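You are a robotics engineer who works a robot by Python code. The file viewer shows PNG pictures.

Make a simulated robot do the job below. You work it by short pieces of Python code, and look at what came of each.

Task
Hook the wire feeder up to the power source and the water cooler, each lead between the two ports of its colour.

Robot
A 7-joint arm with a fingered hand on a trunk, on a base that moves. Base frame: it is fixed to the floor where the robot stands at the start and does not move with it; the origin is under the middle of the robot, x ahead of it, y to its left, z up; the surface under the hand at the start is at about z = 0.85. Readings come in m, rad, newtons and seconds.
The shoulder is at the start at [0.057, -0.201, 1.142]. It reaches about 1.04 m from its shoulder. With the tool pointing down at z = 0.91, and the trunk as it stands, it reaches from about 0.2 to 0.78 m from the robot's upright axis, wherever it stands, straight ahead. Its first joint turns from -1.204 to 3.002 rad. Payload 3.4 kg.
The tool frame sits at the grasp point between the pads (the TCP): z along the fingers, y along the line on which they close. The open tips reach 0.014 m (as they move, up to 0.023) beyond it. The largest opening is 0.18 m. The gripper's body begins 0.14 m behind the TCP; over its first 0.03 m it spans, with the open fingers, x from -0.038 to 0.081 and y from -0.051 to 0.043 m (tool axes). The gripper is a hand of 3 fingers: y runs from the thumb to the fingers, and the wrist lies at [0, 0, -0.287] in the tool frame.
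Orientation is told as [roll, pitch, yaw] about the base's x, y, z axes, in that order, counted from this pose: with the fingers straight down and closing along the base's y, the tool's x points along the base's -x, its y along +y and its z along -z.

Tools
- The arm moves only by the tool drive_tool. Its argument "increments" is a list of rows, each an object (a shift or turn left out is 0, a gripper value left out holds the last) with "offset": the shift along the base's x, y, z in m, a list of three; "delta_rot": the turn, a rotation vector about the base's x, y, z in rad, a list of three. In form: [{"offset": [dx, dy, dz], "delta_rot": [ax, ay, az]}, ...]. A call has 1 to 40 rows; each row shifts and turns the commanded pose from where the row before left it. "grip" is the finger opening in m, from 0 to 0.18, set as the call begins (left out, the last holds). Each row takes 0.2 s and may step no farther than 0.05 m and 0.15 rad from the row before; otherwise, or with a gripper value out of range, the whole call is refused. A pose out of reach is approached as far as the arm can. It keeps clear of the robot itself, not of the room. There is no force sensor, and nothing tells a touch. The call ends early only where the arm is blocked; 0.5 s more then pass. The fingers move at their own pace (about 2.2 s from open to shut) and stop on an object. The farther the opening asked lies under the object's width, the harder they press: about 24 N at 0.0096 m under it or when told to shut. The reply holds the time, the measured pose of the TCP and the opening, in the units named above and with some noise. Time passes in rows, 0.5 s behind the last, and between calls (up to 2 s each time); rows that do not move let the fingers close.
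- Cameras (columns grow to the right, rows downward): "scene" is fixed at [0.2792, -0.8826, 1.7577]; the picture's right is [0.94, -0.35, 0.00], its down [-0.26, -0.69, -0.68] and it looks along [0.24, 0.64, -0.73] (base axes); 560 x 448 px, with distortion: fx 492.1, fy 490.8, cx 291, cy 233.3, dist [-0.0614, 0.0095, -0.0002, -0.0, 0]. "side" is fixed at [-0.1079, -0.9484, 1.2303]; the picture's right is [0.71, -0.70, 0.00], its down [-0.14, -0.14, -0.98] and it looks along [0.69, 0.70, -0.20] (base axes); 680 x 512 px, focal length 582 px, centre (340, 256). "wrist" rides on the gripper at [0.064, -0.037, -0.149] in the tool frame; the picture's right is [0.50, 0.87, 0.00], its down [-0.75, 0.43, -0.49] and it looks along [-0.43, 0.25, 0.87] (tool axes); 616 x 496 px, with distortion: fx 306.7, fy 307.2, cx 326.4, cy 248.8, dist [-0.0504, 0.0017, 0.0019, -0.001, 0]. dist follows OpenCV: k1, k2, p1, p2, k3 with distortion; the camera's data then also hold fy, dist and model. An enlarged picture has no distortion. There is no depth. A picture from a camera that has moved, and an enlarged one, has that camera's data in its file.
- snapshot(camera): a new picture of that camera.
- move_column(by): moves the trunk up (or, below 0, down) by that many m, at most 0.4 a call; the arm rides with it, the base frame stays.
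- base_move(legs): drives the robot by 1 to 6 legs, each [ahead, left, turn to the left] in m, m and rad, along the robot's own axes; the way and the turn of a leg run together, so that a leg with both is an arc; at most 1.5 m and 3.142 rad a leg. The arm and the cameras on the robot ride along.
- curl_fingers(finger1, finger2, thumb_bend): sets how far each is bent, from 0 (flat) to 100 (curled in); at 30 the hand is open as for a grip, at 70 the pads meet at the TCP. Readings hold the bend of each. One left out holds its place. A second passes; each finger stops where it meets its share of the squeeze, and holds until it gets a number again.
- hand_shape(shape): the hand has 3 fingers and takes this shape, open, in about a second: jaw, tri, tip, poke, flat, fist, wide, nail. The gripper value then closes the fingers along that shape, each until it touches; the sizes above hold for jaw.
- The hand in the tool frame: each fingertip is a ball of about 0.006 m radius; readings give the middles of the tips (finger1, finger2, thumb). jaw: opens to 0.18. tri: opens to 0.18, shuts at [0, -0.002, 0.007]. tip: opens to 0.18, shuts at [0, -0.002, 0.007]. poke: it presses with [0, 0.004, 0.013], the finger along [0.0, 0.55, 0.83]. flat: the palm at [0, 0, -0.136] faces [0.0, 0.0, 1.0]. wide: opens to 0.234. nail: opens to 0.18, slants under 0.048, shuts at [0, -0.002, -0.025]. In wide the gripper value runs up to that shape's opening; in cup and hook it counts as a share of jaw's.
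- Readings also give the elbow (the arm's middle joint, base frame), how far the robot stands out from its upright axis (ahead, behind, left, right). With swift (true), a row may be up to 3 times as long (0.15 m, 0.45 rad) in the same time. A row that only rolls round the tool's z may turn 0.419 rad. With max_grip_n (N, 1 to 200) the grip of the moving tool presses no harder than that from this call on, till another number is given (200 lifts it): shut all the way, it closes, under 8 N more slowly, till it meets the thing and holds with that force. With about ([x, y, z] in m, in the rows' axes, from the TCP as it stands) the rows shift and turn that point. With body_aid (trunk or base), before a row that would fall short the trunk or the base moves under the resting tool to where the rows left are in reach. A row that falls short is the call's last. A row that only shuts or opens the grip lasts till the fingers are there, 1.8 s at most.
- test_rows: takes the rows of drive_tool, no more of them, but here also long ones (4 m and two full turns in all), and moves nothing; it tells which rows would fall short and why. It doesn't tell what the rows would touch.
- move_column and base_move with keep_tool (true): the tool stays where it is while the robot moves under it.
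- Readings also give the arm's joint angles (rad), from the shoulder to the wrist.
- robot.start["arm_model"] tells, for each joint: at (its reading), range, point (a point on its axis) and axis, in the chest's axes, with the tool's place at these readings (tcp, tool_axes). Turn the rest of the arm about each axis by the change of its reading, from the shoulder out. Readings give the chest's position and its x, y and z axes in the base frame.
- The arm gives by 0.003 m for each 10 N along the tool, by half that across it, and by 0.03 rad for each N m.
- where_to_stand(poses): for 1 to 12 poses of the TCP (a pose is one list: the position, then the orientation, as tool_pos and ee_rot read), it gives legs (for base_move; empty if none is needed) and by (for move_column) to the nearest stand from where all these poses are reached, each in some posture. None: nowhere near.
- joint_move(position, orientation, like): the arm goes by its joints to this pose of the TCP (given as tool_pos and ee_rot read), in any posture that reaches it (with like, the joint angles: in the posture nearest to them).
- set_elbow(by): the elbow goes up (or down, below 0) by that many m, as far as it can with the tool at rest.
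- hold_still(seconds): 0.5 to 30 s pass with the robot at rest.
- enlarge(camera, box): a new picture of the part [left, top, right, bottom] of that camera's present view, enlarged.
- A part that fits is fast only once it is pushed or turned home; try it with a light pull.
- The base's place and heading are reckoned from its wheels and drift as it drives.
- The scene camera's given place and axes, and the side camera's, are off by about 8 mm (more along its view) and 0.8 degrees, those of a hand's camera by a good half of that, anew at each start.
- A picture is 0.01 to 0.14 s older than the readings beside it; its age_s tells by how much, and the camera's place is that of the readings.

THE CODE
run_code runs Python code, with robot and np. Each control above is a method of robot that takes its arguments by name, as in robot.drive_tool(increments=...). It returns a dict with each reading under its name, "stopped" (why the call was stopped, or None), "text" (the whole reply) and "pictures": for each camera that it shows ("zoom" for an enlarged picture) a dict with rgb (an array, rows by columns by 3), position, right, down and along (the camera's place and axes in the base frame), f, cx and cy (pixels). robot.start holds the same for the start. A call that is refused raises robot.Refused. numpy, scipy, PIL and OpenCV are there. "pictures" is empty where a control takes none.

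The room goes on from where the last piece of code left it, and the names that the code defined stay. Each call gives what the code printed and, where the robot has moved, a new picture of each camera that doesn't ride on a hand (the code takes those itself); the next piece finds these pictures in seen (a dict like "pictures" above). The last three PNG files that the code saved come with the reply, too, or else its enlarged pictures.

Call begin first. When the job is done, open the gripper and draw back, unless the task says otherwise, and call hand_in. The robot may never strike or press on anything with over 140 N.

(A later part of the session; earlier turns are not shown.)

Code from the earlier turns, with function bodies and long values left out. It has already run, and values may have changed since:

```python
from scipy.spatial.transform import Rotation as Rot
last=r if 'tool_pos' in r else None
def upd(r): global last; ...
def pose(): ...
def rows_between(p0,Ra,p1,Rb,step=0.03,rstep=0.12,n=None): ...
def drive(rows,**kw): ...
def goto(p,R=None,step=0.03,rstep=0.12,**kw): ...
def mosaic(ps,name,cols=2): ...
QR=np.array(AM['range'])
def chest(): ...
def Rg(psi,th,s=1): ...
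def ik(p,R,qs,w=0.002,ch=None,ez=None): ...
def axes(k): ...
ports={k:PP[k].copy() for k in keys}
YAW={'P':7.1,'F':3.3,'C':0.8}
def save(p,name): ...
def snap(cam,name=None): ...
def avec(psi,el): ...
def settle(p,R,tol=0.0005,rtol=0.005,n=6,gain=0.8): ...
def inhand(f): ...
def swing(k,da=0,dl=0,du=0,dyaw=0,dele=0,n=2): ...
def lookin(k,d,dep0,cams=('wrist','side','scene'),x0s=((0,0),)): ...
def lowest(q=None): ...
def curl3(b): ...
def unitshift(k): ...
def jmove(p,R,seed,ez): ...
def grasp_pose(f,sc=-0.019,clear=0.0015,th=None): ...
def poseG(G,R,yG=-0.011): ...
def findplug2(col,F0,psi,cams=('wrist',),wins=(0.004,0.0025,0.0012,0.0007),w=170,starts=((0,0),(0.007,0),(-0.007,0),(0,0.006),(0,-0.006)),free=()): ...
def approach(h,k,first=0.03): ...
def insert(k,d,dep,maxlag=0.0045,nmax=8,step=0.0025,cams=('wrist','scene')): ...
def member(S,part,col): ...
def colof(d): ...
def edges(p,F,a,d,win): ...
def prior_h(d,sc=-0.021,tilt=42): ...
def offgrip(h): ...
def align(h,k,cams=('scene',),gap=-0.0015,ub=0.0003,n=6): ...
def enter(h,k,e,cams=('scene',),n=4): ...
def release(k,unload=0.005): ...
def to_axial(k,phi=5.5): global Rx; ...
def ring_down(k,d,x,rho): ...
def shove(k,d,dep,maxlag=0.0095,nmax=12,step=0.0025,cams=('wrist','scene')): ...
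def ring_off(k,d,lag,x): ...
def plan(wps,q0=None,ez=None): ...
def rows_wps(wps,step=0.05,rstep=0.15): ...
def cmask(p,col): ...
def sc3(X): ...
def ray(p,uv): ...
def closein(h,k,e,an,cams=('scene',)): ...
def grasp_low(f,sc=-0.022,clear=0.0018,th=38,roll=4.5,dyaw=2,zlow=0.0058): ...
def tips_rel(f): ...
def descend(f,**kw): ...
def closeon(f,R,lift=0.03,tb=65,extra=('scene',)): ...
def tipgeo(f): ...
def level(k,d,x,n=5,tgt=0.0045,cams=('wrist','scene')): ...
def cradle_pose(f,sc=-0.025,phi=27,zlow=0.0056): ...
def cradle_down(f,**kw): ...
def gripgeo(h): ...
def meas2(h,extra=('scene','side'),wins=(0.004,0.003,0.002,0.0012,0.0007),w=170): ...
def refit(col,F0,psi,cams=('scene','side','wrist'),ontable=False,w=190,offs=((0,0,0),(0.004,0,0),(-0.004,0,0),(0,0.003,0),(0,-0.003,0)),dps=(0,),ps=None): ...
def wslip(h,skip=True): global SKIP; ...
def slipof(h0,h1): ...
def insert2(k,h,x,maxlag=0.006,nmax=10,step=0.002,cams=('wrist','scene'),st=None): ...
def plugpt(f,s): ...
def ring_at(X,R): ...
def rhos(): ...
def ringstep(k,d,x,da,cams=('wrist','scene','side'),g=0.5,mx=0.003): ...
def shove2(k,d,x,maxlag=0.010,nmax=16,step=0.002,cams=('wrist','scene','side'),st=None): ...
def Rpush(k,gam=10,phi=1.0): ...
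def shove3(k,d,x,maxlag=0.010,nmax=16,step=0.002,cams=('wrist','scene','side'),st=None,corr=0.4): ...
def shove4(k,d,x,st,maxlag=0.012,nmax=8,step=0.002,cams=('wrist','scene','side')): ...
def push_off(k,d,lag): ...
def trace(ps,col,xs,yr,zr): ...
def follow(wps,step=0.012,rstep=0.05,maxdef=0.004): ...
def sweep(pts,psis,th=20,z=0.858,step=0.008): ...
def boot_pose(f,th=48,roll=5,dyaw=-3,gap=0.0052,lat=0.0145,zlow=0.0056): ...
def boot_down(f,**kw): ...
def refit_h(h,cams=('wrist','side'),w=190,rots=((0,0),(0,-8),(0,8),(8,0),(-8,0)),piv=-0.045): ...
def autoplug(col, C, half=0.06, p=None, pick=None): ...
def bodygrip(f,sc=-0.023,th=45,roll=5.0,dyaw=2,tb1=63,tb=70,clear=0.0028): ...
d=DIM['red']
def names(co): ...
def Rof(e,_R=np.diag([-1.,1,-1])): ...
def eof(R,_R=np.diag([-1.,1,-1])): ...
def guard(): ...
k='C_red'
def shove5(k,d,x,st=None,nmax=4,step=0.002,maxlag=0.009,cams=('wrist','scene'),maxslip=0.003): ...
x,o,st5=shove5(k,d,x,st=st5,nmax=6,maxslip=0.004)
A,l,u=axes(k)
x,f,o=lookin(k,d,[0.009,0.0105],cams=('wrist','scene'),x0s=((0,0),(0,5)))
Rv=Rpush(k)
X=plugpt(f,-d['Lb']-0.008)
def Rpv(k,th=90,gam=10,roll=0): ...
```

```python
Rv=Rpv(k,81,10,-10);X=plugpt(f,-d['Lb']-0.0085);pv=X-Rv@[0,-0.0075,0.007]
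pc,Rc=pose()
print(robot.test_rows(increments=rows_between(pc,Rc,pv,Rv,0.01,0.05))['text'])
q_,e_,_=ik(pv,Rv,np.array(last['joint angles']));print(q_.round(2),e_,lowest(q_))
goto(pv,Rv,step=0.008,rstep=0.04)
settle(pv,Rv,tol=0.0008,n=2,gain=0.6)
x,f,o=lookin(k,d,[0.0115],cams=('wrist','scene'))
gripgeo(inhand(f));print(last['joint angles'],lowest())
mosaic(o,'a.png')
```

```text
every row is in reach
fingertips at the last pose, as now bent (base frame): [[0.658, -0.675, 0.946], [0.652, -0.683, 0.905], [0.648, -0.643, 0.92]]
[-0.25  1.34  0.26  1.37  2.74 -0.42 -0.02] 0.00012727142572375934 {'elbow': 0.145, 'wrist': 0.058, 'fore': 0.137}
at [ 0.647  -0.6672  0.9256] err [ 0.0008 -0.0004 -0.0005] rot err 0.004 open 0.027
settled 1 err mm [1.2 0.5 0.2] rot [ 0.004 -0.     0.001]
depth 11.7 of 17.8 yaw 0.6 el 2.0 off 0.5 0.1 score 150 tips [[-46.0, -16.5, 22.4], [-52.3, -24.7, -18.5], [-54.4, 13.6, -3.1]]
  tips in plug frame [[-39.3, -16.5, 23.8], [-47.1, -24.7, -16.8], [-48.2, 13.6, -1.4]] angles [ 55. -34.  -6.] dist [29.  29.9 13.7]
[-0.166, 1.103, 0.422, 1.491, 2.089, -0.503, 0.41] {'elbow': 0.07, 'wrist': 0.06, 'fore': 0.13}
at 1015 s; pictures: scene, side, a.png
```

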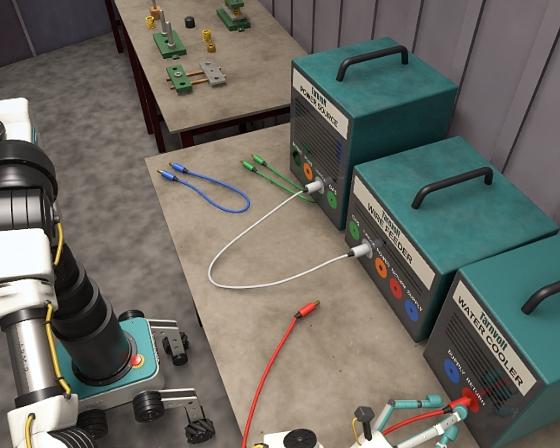

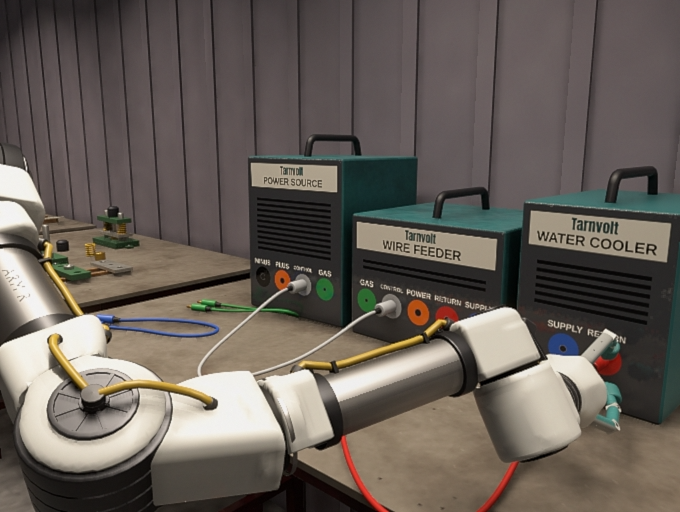

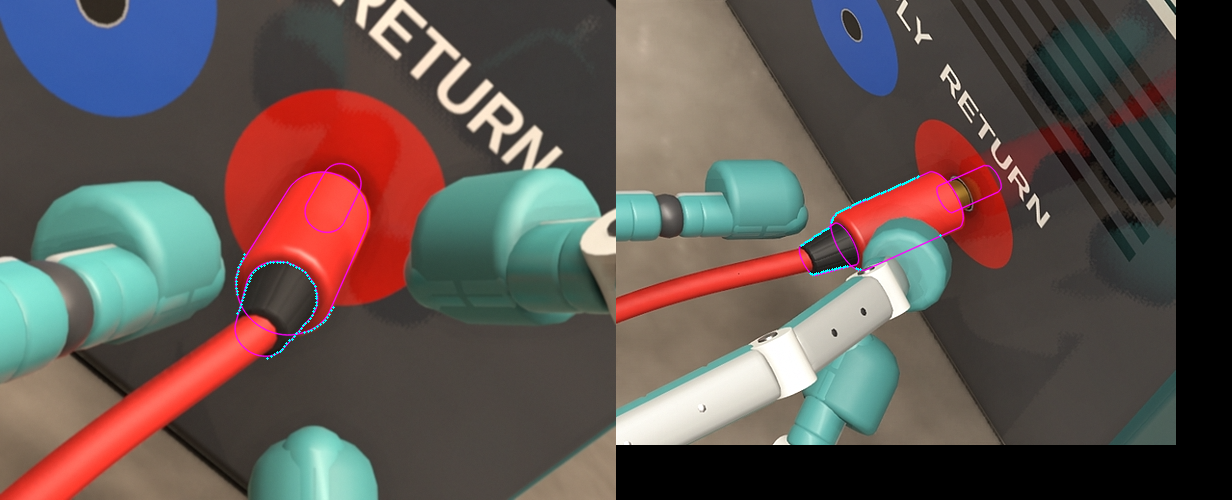

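```python
upd(robot.curl_fingers(finger1=70,finger2=70))
x,f,o=lookin(k,d,[0.0115],cams=('wrist','scene'));gripgeo(inhand(f))
upd(robot.curl_fingers(thumb_bend=73))
x,f,o=lookin(k,d,[0.0115],cams=('wrist','scene'));gripgeo(inhand(f));print(last['fingertips'],last['bend'])
o1=o
x,o,st=shove3(k,d,x,maxlag=0.010,nmax=5,cams=('wrist','scene'))
mosaic(o1+o,'a.png')
```

```text
depth 11.6 of 17.8 yaw 0.6 el 1.8 off 0.6 0.1 score 146 tips [[-48.9, -10.4, 6.8], [-51.5, -13.8, -5.6], [-54.4, 13.6, -3.1]]
  tips in plug frame [[-42.6, -10.4, 8.2], [-45.6, -13.8, -4.1], [-48.2, 13.7, -1.5]] angles [ 38. -16.  -6.] dist [13.3 14.3 13.7]
depth 11.8 of 17.8 yaw 3.4 el 1.5 off 0.3 0.1 score 89 tips [[-50.6, -9.6, 9.2], [-51.6, -12.1, -4.4], [-52.7, 5.4, -0.4]]
  tips in plug frame [[-44.9, -6.9, 10.5], [-46.3, -9.3, -3.1], [-46.3, 8.2, 0.9]] angles [ 57. -18.   6.] dist [12.6  9.8  8.2]
[[0.0072, 0.0034, 0.0071], [-0.0066, 0.0036, 0.0083], [0.0002, -0.013, 0.0091]] [69.0, 69.0, 68.0]
depth 11.9 of 17.8 yaw 3.6 el 1.5 off 0.3 0.1 score 92 tips [[-51.0, -10.2, 7.0], [-52.5, -11.5, -5.5], [-52.3, 6.0, -2.3]]
  tips in plug frame [[-45.4, -7.2, 8.3], [-47.3, -8.5, -4.1], [-46.0, 8.9, -0.9]] angles [ 49. -26.  -6.] dist [11.   9.4  9. ]
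      cmd 2.0 armlag 1.9 total lag 1.9 [[6, 5, 7], [-7, 4, 7], [-1, -12, 9]]
depth 11.7 of 17.8 yaw 3.5 el 1.8 off 0.3 0.1 score 94 tips [[-49.8, -9.3, 6.7], [-52.0, -11.6, -5.5], [-52.6, 6.5, -1.7]]
  tips in plug frame [[-44.0, -6.6, 8.2], [-46.7, -8.7, -3.9], [-46.1, 9.4, -0.2]] angles [ 51. -24.  -1.] dist [10.5  9.6  9.4]
      cmd 4.0 armlag 3.4 total lag 4.1 [[6, 4, 7], [-7, 4, 7], [0, -13, 8]]
depth 12.0 of 17.8 yaw 3.8 el 1.0 off 0.3 0.0 score 100 tips [[-47.0, -8.7, 7.6], [-47.9, -11.7, -5.9], [-51.3, 5.4, -2.3]]
  tips in plug frame [[-41.6, -5.9, 8.3], [-42.9, -8.8, -5.2], [-45.1, 8.4, -1.5]] angles [ 55. -30. -10.] dist [10.2 10.2  8.6]
      cmd 6.0 armlag 4.0 total lag 5.8 [[8, 3, 9], [-6, 4, 10], [0, -13, 8]]
depth 11.6 of 17.8 yaw 3.5 el 1.4 off 0.2 0.1 score 104 tips [[-46.7, -9.2, 8.3], [-48.3, -12.1, -5.9], [-49.2, 6.5, -1.6]]
  tips in plug frame [[-40.8, -6.6, 9.4], [-42.9, -9.3, -4.8], [-42.5, 9.3, -0.5]] angles [ 55. -27.  -3.] dist [11.5 10.5  9.3]
      cmd 8.0 armlag 3.9 total lag 8.2 [[7, 4, 7], [-8, 5, 7], [0, -13, 8]]
depth 11.7 of 17.8 yaw 3.7 el 1.5 off 0.2 0.1 score 102 tips [[-44.2, -9.3, 8.1], [-46.1, -12.3, -5.3], [-47.9, 6.0, -1.0]]
  tips in plug frame [[-38.4, -6.7, 9.2], [-40.8, -9.5, -4.1], [-41.3, 8.8, 0.2]] angles [ 54. -23.   1.] dist [11.3 10.4  8.8]
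      cmd 10.0 armlag 4.6 total lag 10.1 [[7, 3, 8], [-7, 4, 8], [0, -14, 9]]
at 1021 s; pictures: scene, side, a.png
```

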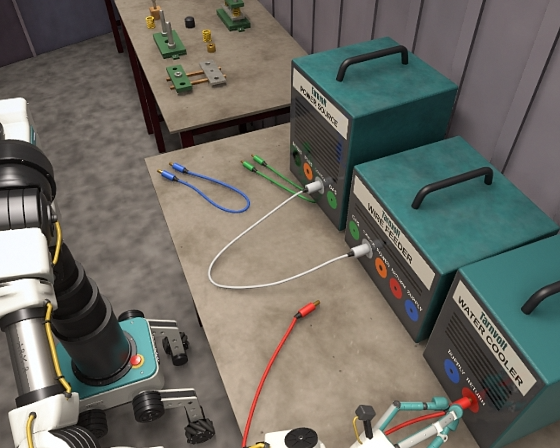

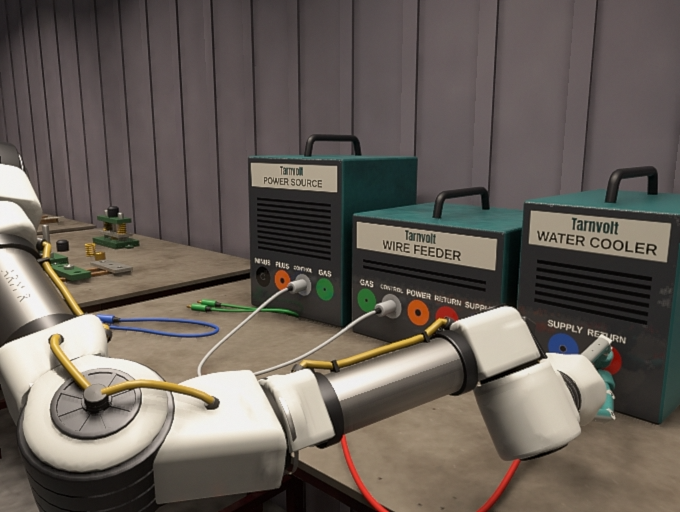

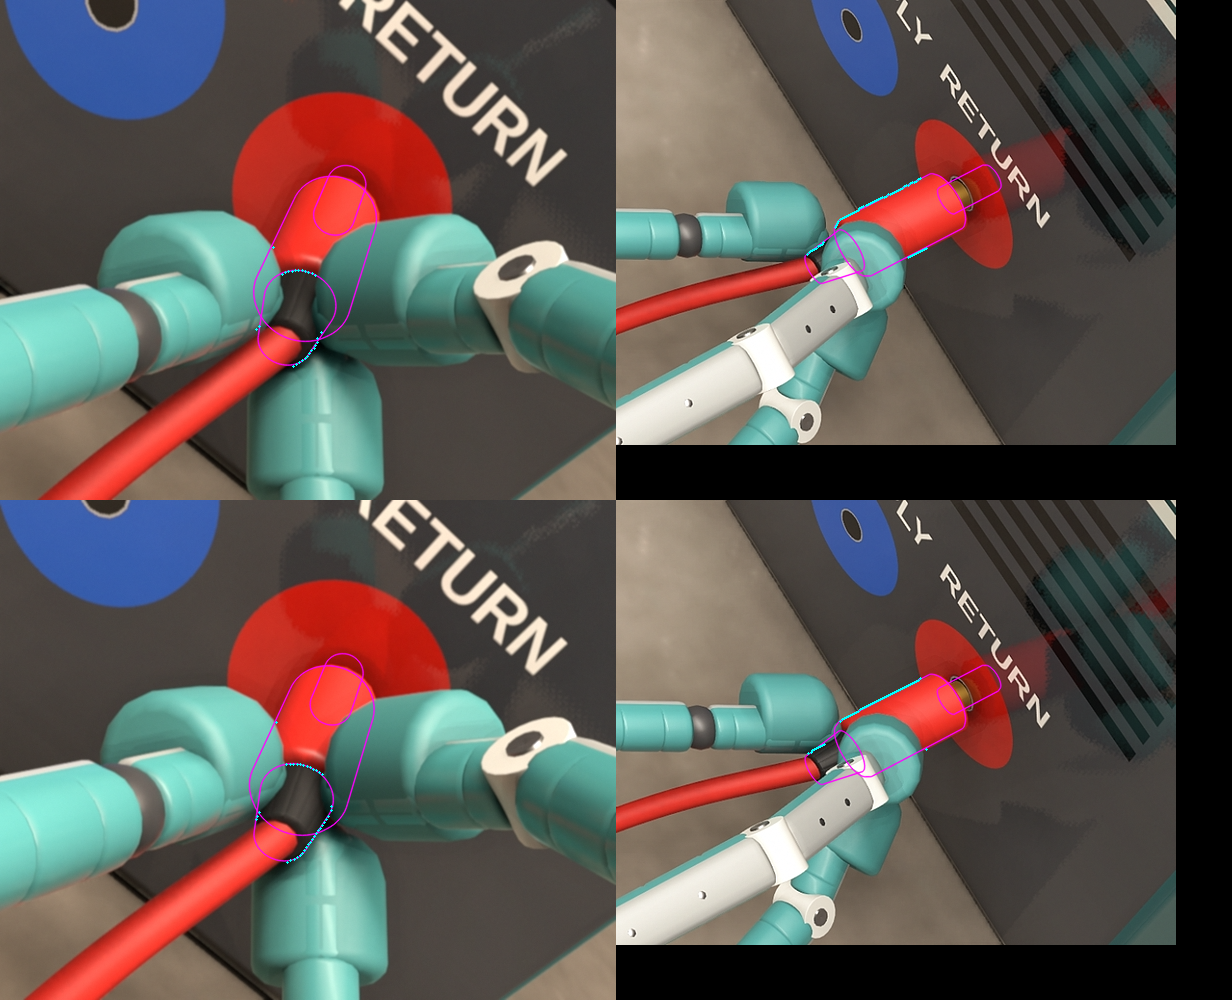

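```python
for i in range(4):
    swing(k,dl=0.001,n=1)
    x,f,o=lookin(k,d,[x[0],x[0]+0.002,x[0]+0.004],cams=('wrist','scene'),x0s=((2,1),));gripgeo(inhand(f))
    print('   armlag %.1f'%((st['tot']-A@(pose()[0]-st['p0']))*1e3),np.round(np.array(last['fingertips'])*1000).astype(int).tolist())
    if x[1]<np.radians(1.2): break
mosaic(o,'a.png')
```

```text
depth 11.7 of 17.8 yaw 3.7 el 1.5 off 0.3 0.1 score 98 tips [[-44.1, -9.2, 8.2], [-46.0, -12.2, -5.2], [-47.8, 6.1, -0.9]]
  tips in plug frame [[-38.4, -6.6, 9.3], [-40.8, -9.5, -4.0], [-41.3, 8.8, 0.3]] angles [ 55. -23.   2.] dist [11.4 10.3  8.8]
   armlag 4.5 [[7, 3, 8], [-7, 4, 8], [0, -14, 9]]
depth 11.8 of 17.8 yaw 3.5 el 1.4 off 0.3 0.1 score 104 tips [[-45.2, -9.3, 8.6], [-47.2, -11.7, -5.2], [-48.3, 5.6, -0.6]]
  tips in plug frame [[-39.4, -6.8, 9.7], [-42.0, -9.0, -4.0], [-41.9, 8.3, 0.6]] angles [ 55. -24.   4.] dist [11.8  9.9  8.3]
   armlag 5.7 [[7, 4, 8], [-7, 4, 8], [0, -13, 9]]
depth 12.0 of 17.8 yaw 2.6 el 1.5 off 0.2 0.1 score 104 tips [[-44.7, -7.5, 9.1], [-45.7, -11.0, -4.7], [-46.7, 7.2, -0.2]]
  tips in plug frame [[-38.9, -5.7, 10.2], [-40.4, -9.1, -3.5], [-40.5, 9.1, 0.9]] angles [ 61. -21.   6.] dist [11.7  9.8  9.2]
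   armlag 4.1 [[7, 4, 7], [-7, 5, 8], [0, -13, 9]]
depth 12.8 of 17.8 yaw 1.7 el 1.5 off 0.4 0.0 score 100 tips [[-44.3, -8.3, 9.9], [-46.5, -8.9, -5.6], [-46.5, 8.6, -0.9]]
  tips in plug frame [[-39.2, -7.3, 11.0], [-41.9, -7.9, -4.4], [-41.3, 9.6, 0.3]] angles [ 56. -29.   2.] dist [13.3  9.   9.6]
   armlag 4.3 [[7, 4, 8], [-8, 2, 8], [-1, -14, 10]]
at 1023 s; pictures: scene, side, a.png
```

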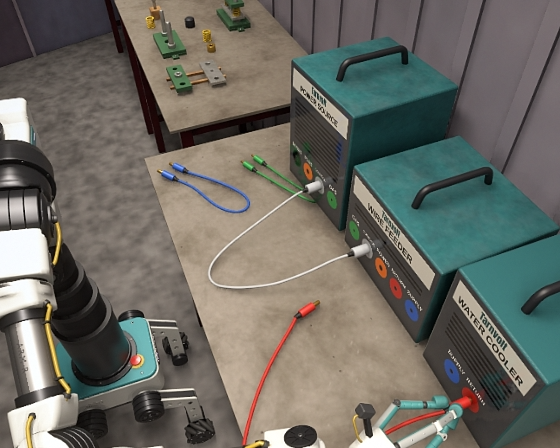

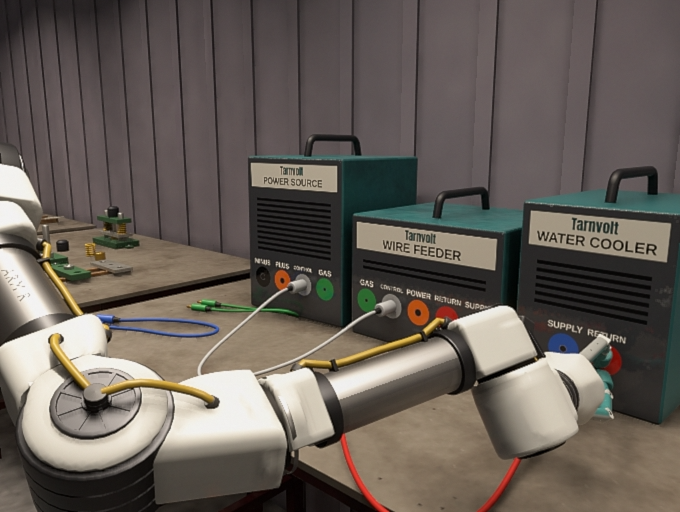

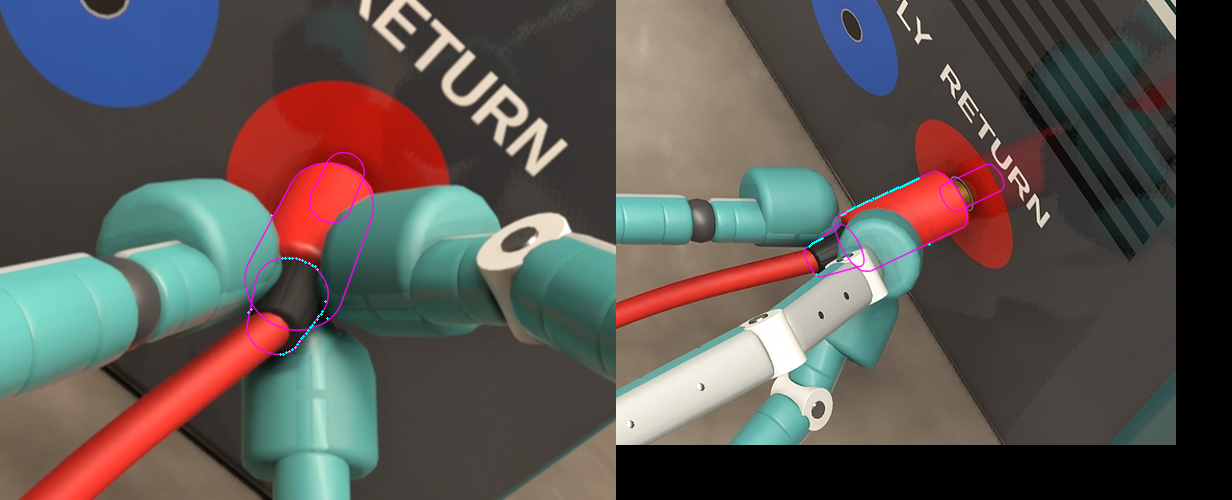

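```python
swing(k,dl=0.0005,du=0.0005,n=1)
x,o,st=shove4(k,d,x,st,maxlag=0.010,nmax=6,cams=('wrist','scene'))
mosaic(o,'a.png')
```

```text
depth 16.1 of 17.8 yaw 0.8 el 2.8 off 0.3 0.1 score 97 tips [[-42.2, -8.0, 10.1], [-44.2, -9.6, -4.5], [-44.3, 8.0, -0.5]]
  tips in plug frame [[-40.1, -7.7, 12.1], [-42.8, -9.3, -2.4], [-42.5, 8.3, 1.7]] angles [ 58. -14.  11.] dist [14.3  9.6  8.5]
      cmd 12.0 armlag 4.0 total lag 7.7 [[7, 6, 7], [-7, 5, 8], [0, -12, 9]]
depth 17.2 of 17.8 yaw 0.9 el 0.2 off 0.4 0.1 score 94 tips [[-40.0, -7.8, 9.9], [-40.8, -9.3, -3.8], [-42.6, 7.8, -0.3]]
  tips in plug frame [[-39.5, -7.6, 10.0], [-40.4, -9.1, -3.7], [-41.9, 8.1, -0.2]] angles [ 53. -22.  -2.] dist [12.6  9.8  8.1]
      cmd 14.0 armlag 3.8 total lag 8.6 [[7, 6, 7], [-6, 5, 9], [0, -12, 9]]
depth 17.2 of 17.8 yaw 0.8 el 0.2 off 0.4 0.1 score 95 tips [[-40.2, -7.8, 9.2], [-40.4, -9.8, -3.6], [-41.8, 8.8, -0.4]]
  tips in plug frame [[-39.7, -7.6, 9.3], [-40.0, -9.6, -3.5], [-41.1, 9.0, -0.4]] angles [ 51. -20.  -2.] dist [12.  10.2  9. ]
      cmd 16.0 armlag 5.5 total lag 10.6 [[6, 5, 7], [-6, 5, 9], [0, -13, 9]]
at 1026 s; pictures: scene, side, a.png
```

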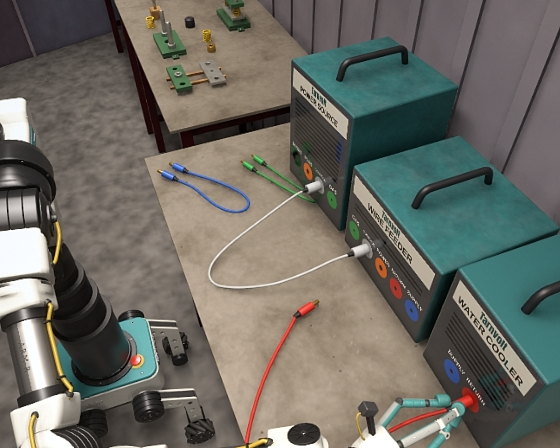

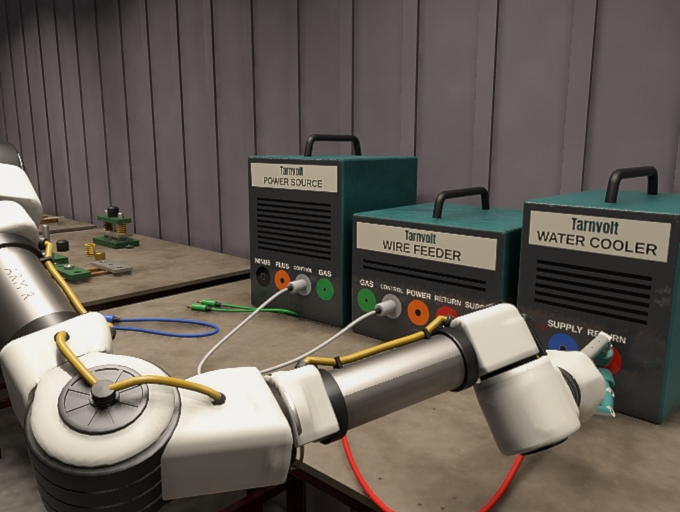

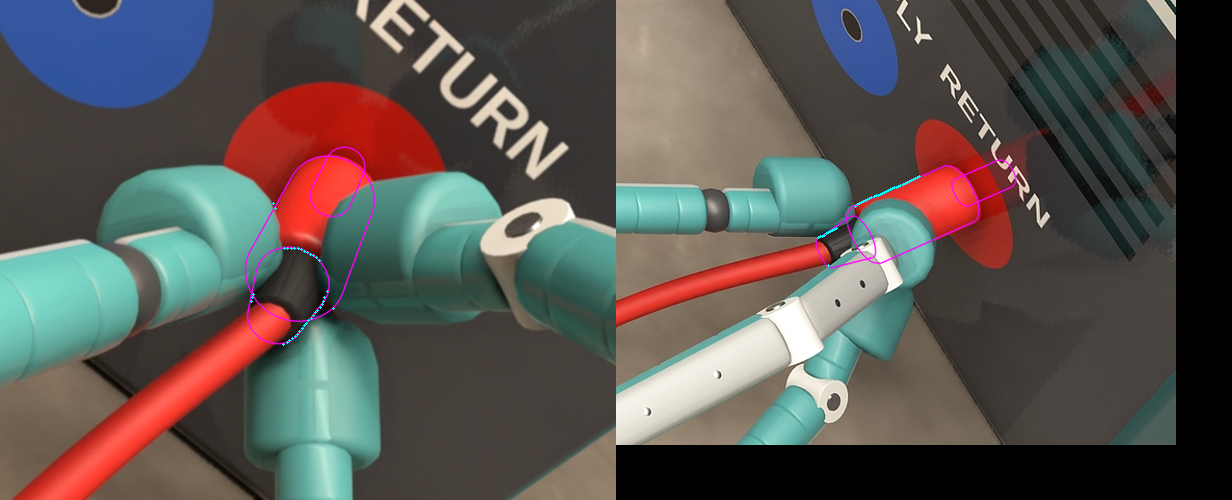

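```python
x,o,st=shove4(k,d,x,st,maxlag=0.010,nmax=1,step=0.0015,cams=('wrist','scene'))
swing(k,da=-st['lag']-0.001,dl=-0.002,n=3);curl3(60)
swing(k,da=-0.008,n=2)
drive([{'offset':(-0.003*A+0.012*u).tolist()}]*6)
x,f,o=lookin(k,d,[d['Lp']-0.002,d['Lp']-0.0005],cams=('wrist','scene'));print('unit shift',unitshift(k))
mosaic(o,'a.png');print(last['joint angles'],lowest())
```

```text
depth 16.8 of 17.8 yaw 0.5 el -0.1 off 0.3 0.0 score 90 tips [[-39.1, -7.2, 9.3], [-40.0, -9.5, -5.3], [-41.1, 9.4, -0.7]]
  tips in plug frame [[-38.2, -7.2, 9.1], [-39.1, -9.5, -5.4], [-40.1, 9.4, -0.9]] angles [ 52. -30.  -5.] dist [11.6 10.9  9.4]
      cmd 17.5 armlag 6.2 total lag 12.5 [[7, 5, 7], [-8, 5, 9], [0, -13, 9]]
depth 17.6 of 17.8 yaw -0.3 el 0.4 off -0.2 -0.0 score 115 tips [[-60.4, -14.0, 97.7], [-66.8, -22.0, 48.7], [-71.0, 24.6, 66.4]]
unit shift [ 0.  -0.1  0.1]
[-0.436, 1.201, 0.674, 1.641, 2.046, -0.456, 0.616] {'elbow': 0.115, 'wrist': 0.133, 'fore': 0.195}
at 1032 s; pictures: scene, side, a.png
```

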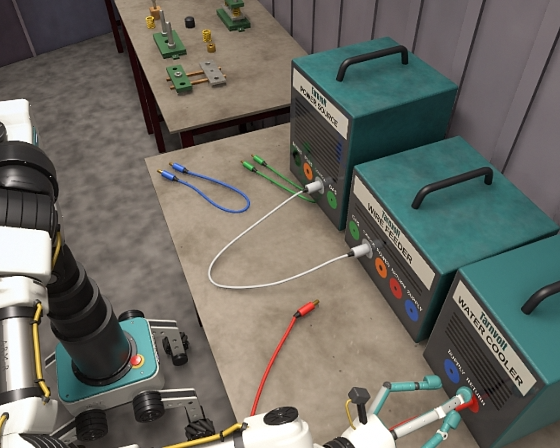

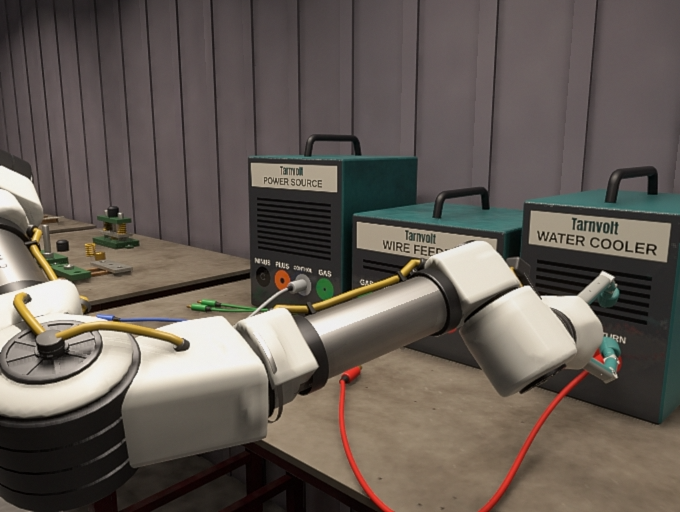

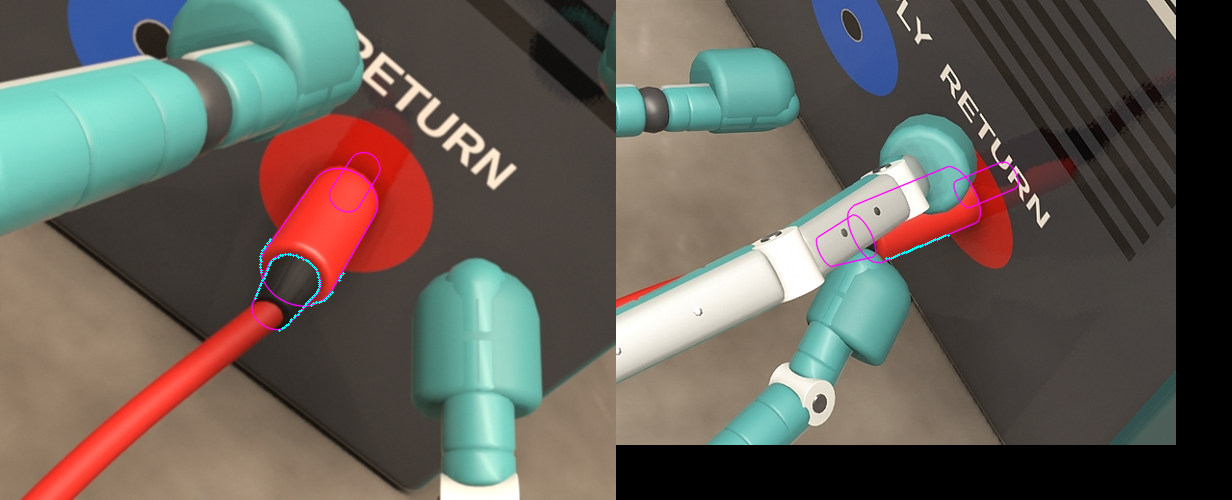

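```python
goto([0.58,-0.58,1.04],Rg(5,55),step=0.025)
print(last['joint angles'],lowest())
cp,cR=chest()
for kk in ['F_blue','F_red','F_orange','F_green','P_green','P_orange']:
  A_,l_,u_=axes(kk)
  for dz in (0,0.08,0.16):
    ch=(cp+[0,0,dz],cR);res_=[]
    for R_ in (Rg(YAW[kk[0]],45),Rpv(kk,81,10,-10)):
        pv=ports[kk]-0.045*A_-R_@[0,-0.0075,0.007]
        q_,e_,pts=ik(pv,R_,np.array([0.0,1.2,0.1,1.8,1.8,-0.8,1.0]),ch=ch,ez=1.08+dz*0.7)
        res_.append('%s %.3f el %s'%(q_.round(2),e_,pts[3].round(2)))
    print(kk,dz,' | '.join(res_))
```

```text
at [ 0.5795 -0.5808  1.0401] err [-0.0005 -0.0008  0.0001] rot err 0.005 open 0.0356
[-0.803, 1.274, 1.087, 2.065, 1.325, -0.869, 1.761] {'elbow': 0.167, 'wrist': 0.287, 'fore': 0.292}
F_blue 0 [ 0.32  1.3  -0.27  2.05  0.92 -0.99  2.15] 0.000 el [ 0.1  -0.57  1.08] | [-0.27  1.11  0.04  1.84 -0.08 -0.02  2.56] 0.006 el [ 0.01 -0.55  1.01]
F_blue 0.08 [ 0.24  1.26 -0.37  1.98  0.78 -0.84  2.2 ] 0.000 el [ 0.09 -0.57  1.14] | [-0.16  1.27 -0.12  1.87  2.27  0.14  0.35] 0.000 el [ 0.04 -0.57  1.14]
F_blue 0.16 [ 0.25  1.2  -0.54  1.87  0.63 -0.68  2.26] 0.000 el [ 0.09 -0.56  1.19] | [ 0.11  1.22 -0.63  1.73  1.69  0.35  0.87] 0.000 el [ 0.07 -0.56  1.19]
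F_red 0 [ 0.49  1.29 -0.5   2.15  0.81 -1.04  2.33] 0.000 el [ 0.12 -0.57  1.08] | [-0.22  1.13 -0.07  1.91 -0.51 -0.13  2.98] 0.006 el [ 0.02 -0.55  1.01]
F_red 0.08 [ 0.39  1.25 -0.59  2.08  0.63 -0.89  2.38] 0.000 el [ 0.11 -0.56  1.13] | [-0.16  0.92 -0.11  1.76 -0.55 -0.02  2.83] 0.009 el [ 0.01 -0.51  1.02]
F_red 0.16 [ 0.37  1.19 -0.73  1.95  0.46 -0.75  2.47] 0.000 el [ 0.11 -0.55  1.19] | [-0.14  0.77 -0.15  1.75  0.55 -0.01  1.59] 0.009 el [ 0.01 -0.47  1.06]
F_orange 0 [ 0.72  1.25 -0.77  2.23  0.7  -1.11  2.49] 0.000 el [ 0.14 -0.56  1.08] | [-0.11  1.14 -0.26  2.01 -0.52 -0.31  2.98] 0.006 el [ 0.04 -0.55  1.01]
F_orange 0.08 [ 0.6   1.22 -0.85  2.15  0.51 -0.97  2.55] 0.000 el [ 0.14 -0.56  1.13] | [-0.11  0.93 -0.25  1.85 -0.71 -0.17  2.98] 0.010 el [ 0.03 -0.51  1.02]
F_orange 0.16 [ 0.55  1.17 -0.97  2.02  0.33 -0.83  2.65] 0.000 el [ 0.14 -0.55  1.19] | [-0.12  0.66 -0.18  1.71 -0.37 -0.02  2.39] 0.009 el [ 0.01 -0.43  1.03]
F_green 0 [ 1.1   1.08 -1.23  2.31  0.56 -1.31  2.77] 0.000 el [ 0.22 -0.53  1.08] | [ 0.32  1.11 -0.83  2.16 -0.55 -0.68  2.98] 0.007 el [ 0.11 -0.54  1.  ]
F_green 0.08 [ 0.99  1.07 -1.34  2.22  0.36 -1.17  2.85] 0.000 el [ 0.21 -0.53  1.13] | [ 0.8   1.18 -1.25  2.19  2.66  0.79 -0.04] 0.000 el [ 0.16 -0.55  1.13]
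F_green 0.16 [ 0.91  1.03 -1.44  2.09  0.19 -1.04  2.94] 0.000 el [ 0.21 -0.52  1.19] | [ 0.84  1.08 -1.49  2.04  2.4   0.85  0.19] 0.000 el [ 0.19 -0.53  1.19]
P_green 0 [ 1.25  0.87 -1.42  2.31  0.52 -1.42  2.9 ] 0.000 el [ 0.29 -0.48  1.08] | [ 1.3   1.04 -1.65  2.33  2.84  1.05 -0.07] 0.010 el [ 0.25 -0.52  1.1 ]
P_green 0.08 [ 1.17  0.87 -1.56  2.23  0.34 -1.29  2.97] 0.000 el [ 0.28 -0.48  1.13] | [ 1.11  0.99 -1.61  2.22  2.69  1.01 -0.03] 0.000 el [ 0.24 -0.51  1.13]
P_green 0.16 [ 1.    0.83 -1.55  2.1   0.17 -1.19  2.98] 0.002 el [ 0.27 -0.47  1.17] | [ 1.08  0.89 -1.78  2.06  2.48  1.04  0.16] 0.000 el [ 0.26 -0.48  1.19]
P_orange 0 [ 1.24  0.53 -1.42  2.23  0.46 -1.65  2.98] 0.003 el [ 0.36 -0.37  1.04] | [ 1.25  0.7  -1.62  2.3   2.84  1.33 -0.16] 0.014 el [ 0.33 -0.43  1.05]
P_orange 0.08 [ 1.1   0.54 -1.49  2.15  0.29 -1.54  2.98] 0.004 el [ 0.34 -0.38  1.08] | [ 1.28  0.63 -1.83  2.18  2.76  1.34  0.02] 0.000 el [ 0.35 -0.41  1.13]
P_orange 0.16 [ 0.95  0.53 -1.52  2.02  0.13 -1.41  2.98] 0.004 el [ 0.31 -0.37  1.12] | [ 1.24  0.54 -1.99  2.01  2.63  1.35  0.19] 0.000 el [ 0.35 -0.38  1.19]
at 1034 s; pictures: scene, side
```

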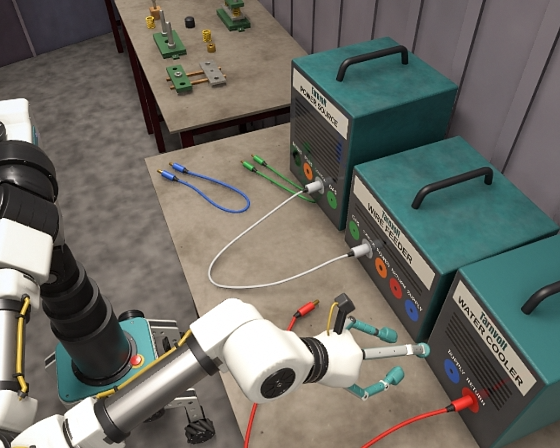

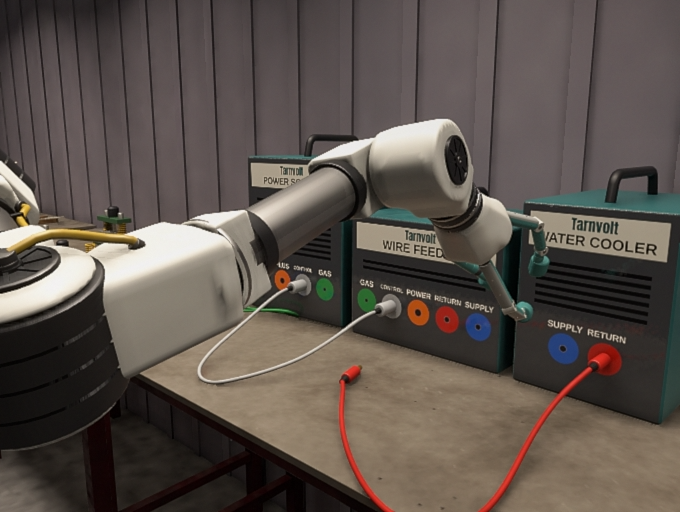

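```python
goto([0.56,-0.42,1.04],Rg(12,45),step=0.03)
upd(robot.move_column(by=0.13,keep_tool=True));print(last['chest position'],last['joint angles'])
upd(robot.curl_fingers(finger1=70,finger2=70,thumb_bend=57.5))
goto([0.53,-0.36,0.93],Rg(17,45),step=0.025)
print(last['joint angles'],lowest())
W=snap('wrist');out=autoplug('red',[0.53,-0.335,0],half=0.05,p=W)
save(W,'b.png')
```

```text
at [ 0.5599 -0.4209  1.0427] err [-0.0001 -0.0009  0.0027] rot err 0.006 open 0.0356
[0.0055, -0.0073, 1.3149] [-0.949, 1.457, 0.712, 2.25, 0.929, -0.721, 2.194]
at [ 0.53   -0.3578  0.9289] err [ 0.      0.0022 -0.0011] rot err 0.003 open 0.0246
[-1.059, 1.616, 0.333, 2.175, 0.15, -0.421, 2.843] {'elbow': 0.355, 'wrist': 0.214, 'fore': 0.184}
blob [ 0.5184 -0.3346  0.8596] axis -162 area 702 [18. 38.]
at 1041 s; pictures: scene, side, b.png
```

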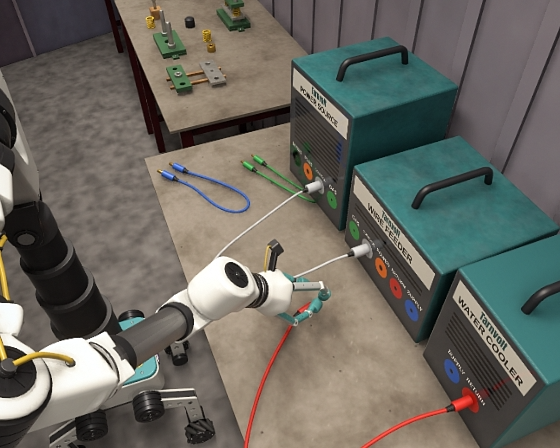

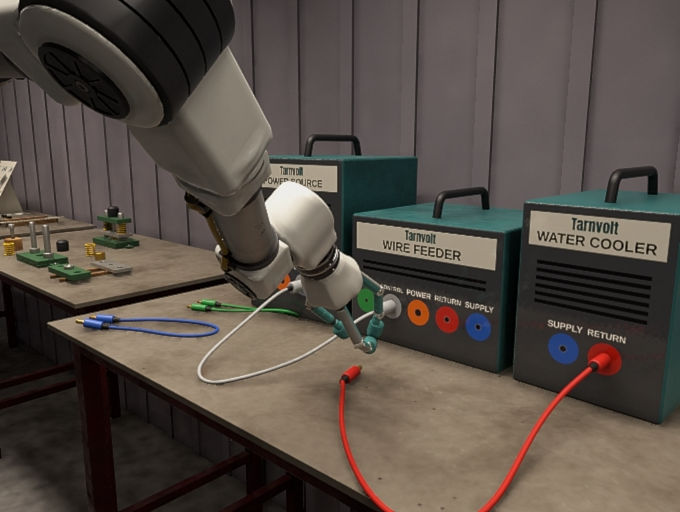

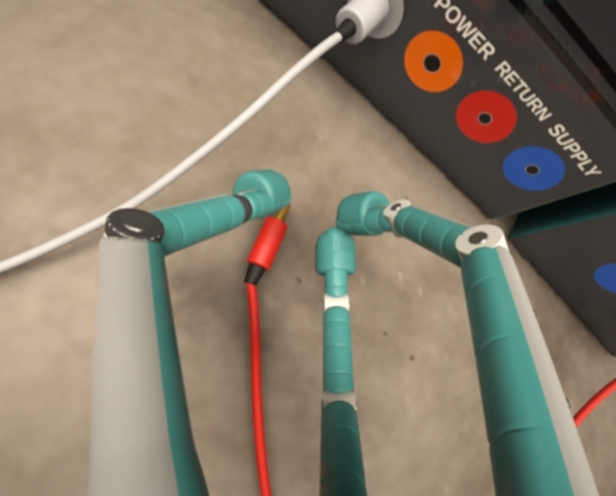

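```python
goto([0.53,-0.36,0.99],Rg(17,45),step=0.025)
jmove([0.525,-0.355,0.98],Rg(19,45),[0.1,1.05,-0.4,2.0,0.7,-1.0,2.1],1.15)
goto([0.515,-0.35,0.905],Rg(19,45),step=0.025)
k='F_red';A,l,u=axes(k)
f,o=refit('red',out[0][0]+0.0182*avec(np.radians(18),0),18,ontable=True)
mosaic(o,'a.png');print(last['joint angles'],lowest())
```

```text
at [ 0.5282 -0.3613  0.9917] err [-0.0018 -0.0013  0.0017] rot err 0.003 open 0.0246
jmove to [-0.35  1.13  0.1   2.33  0.81 -0.91  1.95] ik 0.0000 clear table 0.079 faces 0.168
[0.5249, -0.3553, 0.9787] [-0.356, 1.098, 0.119, 2.339, 0.806, -0.934, 1.929] [-0.0115, -0.5452, 1.1459]
at [ 0.5156 -0.347   0.9064] err [0.0006 0.003  0.0014] rot err 0.003 open 0.0246
F [ 0.5346 -0.329   0.8596] psi 17.8 el -0.0 [51, 144, 203] 0.07
[-0.368, 0.97, -0.005, 2.258, 0.66, -0.853, 1.866] {'elbow': 0.154, 'wrist': 0.19, 'fore': 0.192}
at 1046 s; pictures: scene, side, a.png
```

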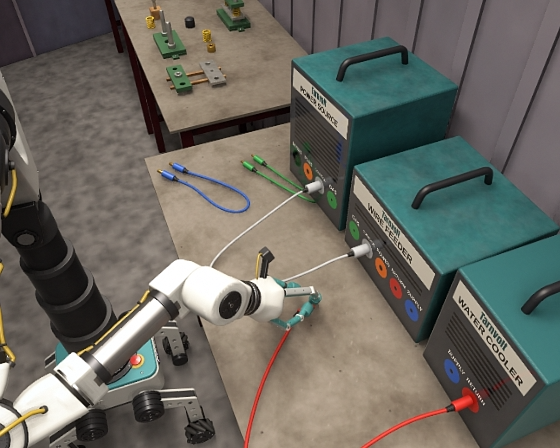

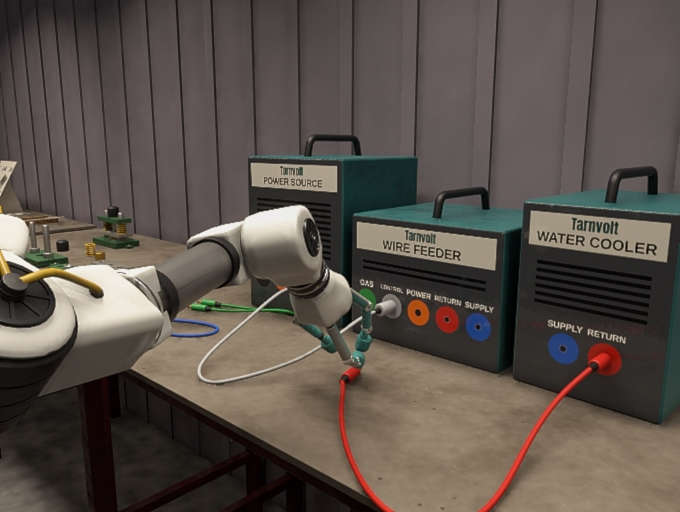

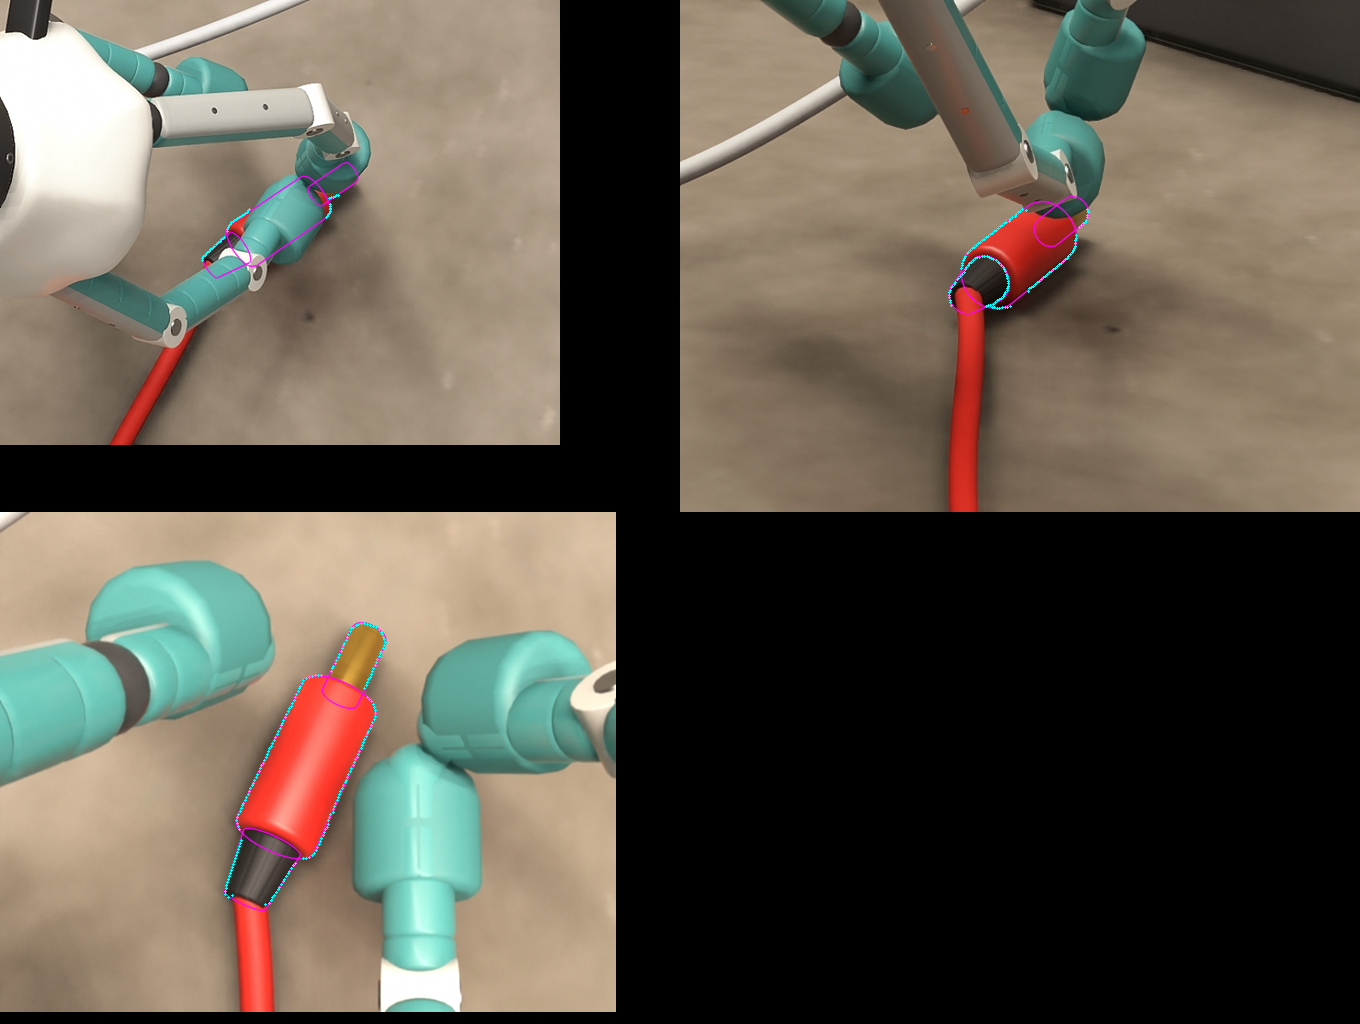

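```python
h,Rq=bodygrip(f)
drive([{'offset':[0.001,0,0.004]}]*6)
h,f2,o=refit_h(h,cams=('wrist','side','scene'))
mosaic(o,'a.png');print(last['fingertips'],last['bend'])
```

```text
at [ 0.5127 -0.3519  0.8905] err [ 0.0003 -0.0004 -0.0002] rot err 0.006 open 0.0246
True [[-18.4, -17.9, 6.5], [-26.7, -18.7, -2.0], [-23.2, 20.8, -1.9]]
settled 1 err mm [-0.2  0.2 -0.7] rot [-0.003  0.    -0.001]
tips a,l,u [[-18.7, -18.0, 5.1], [-26.2, -18.0, -2.8], [-23.7, 20.7, -3.3]] [[0.0057, 0.0034, 0.007], [-0.0051, 0.0025, 0.0073], [-0.0004, -0.036, 0.0081]] {'elbow': 0.13, 'wrist': 0.149, 'fore': 0.148}
[[-19.5, -16.9, 6.7], [-27.6, -19.3, -1.0], [-24.0, 7.5, 1.6]]
[[-19.7, -17.2, 6.4], [-27.8, -19.0, -1.1], [-24.7, 8.2, 0.6]]
[[0.0049, 0.0027, 0.0078], [-0.0067, 0.0009, 0.0061], [-0.0002, -0.0242, 0.0099]] [70.0, 70.0, 65.0] [[-18.6, -19.9, 5.9], [-28.0, -19.0, -1.3], [-21.6, 6.4, -1.6]]
plug F [ 0.5385 -0.3299  0.8827] psi 26.7 el -2.8 n [41, 1, 47] med 0.16 tilt 46.9 skew -7.1
  tips in plug frame [[-18.5, -17.3, 3.4], [-27.3, -17.0, -5.5], [-17.8, 3.4, -6.4]] angles [ 11. -18. -62.] dist [17.6 17.9  7.3]
[[0.0064, 0.0033, 0.0069], [-0.0061, 0.0034, 0.0065], [-0.0008, -0.0181, 0.011]] [70.0, 70.0, 69.0]
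at 1059 s; pictures: scene, side, a.png
```

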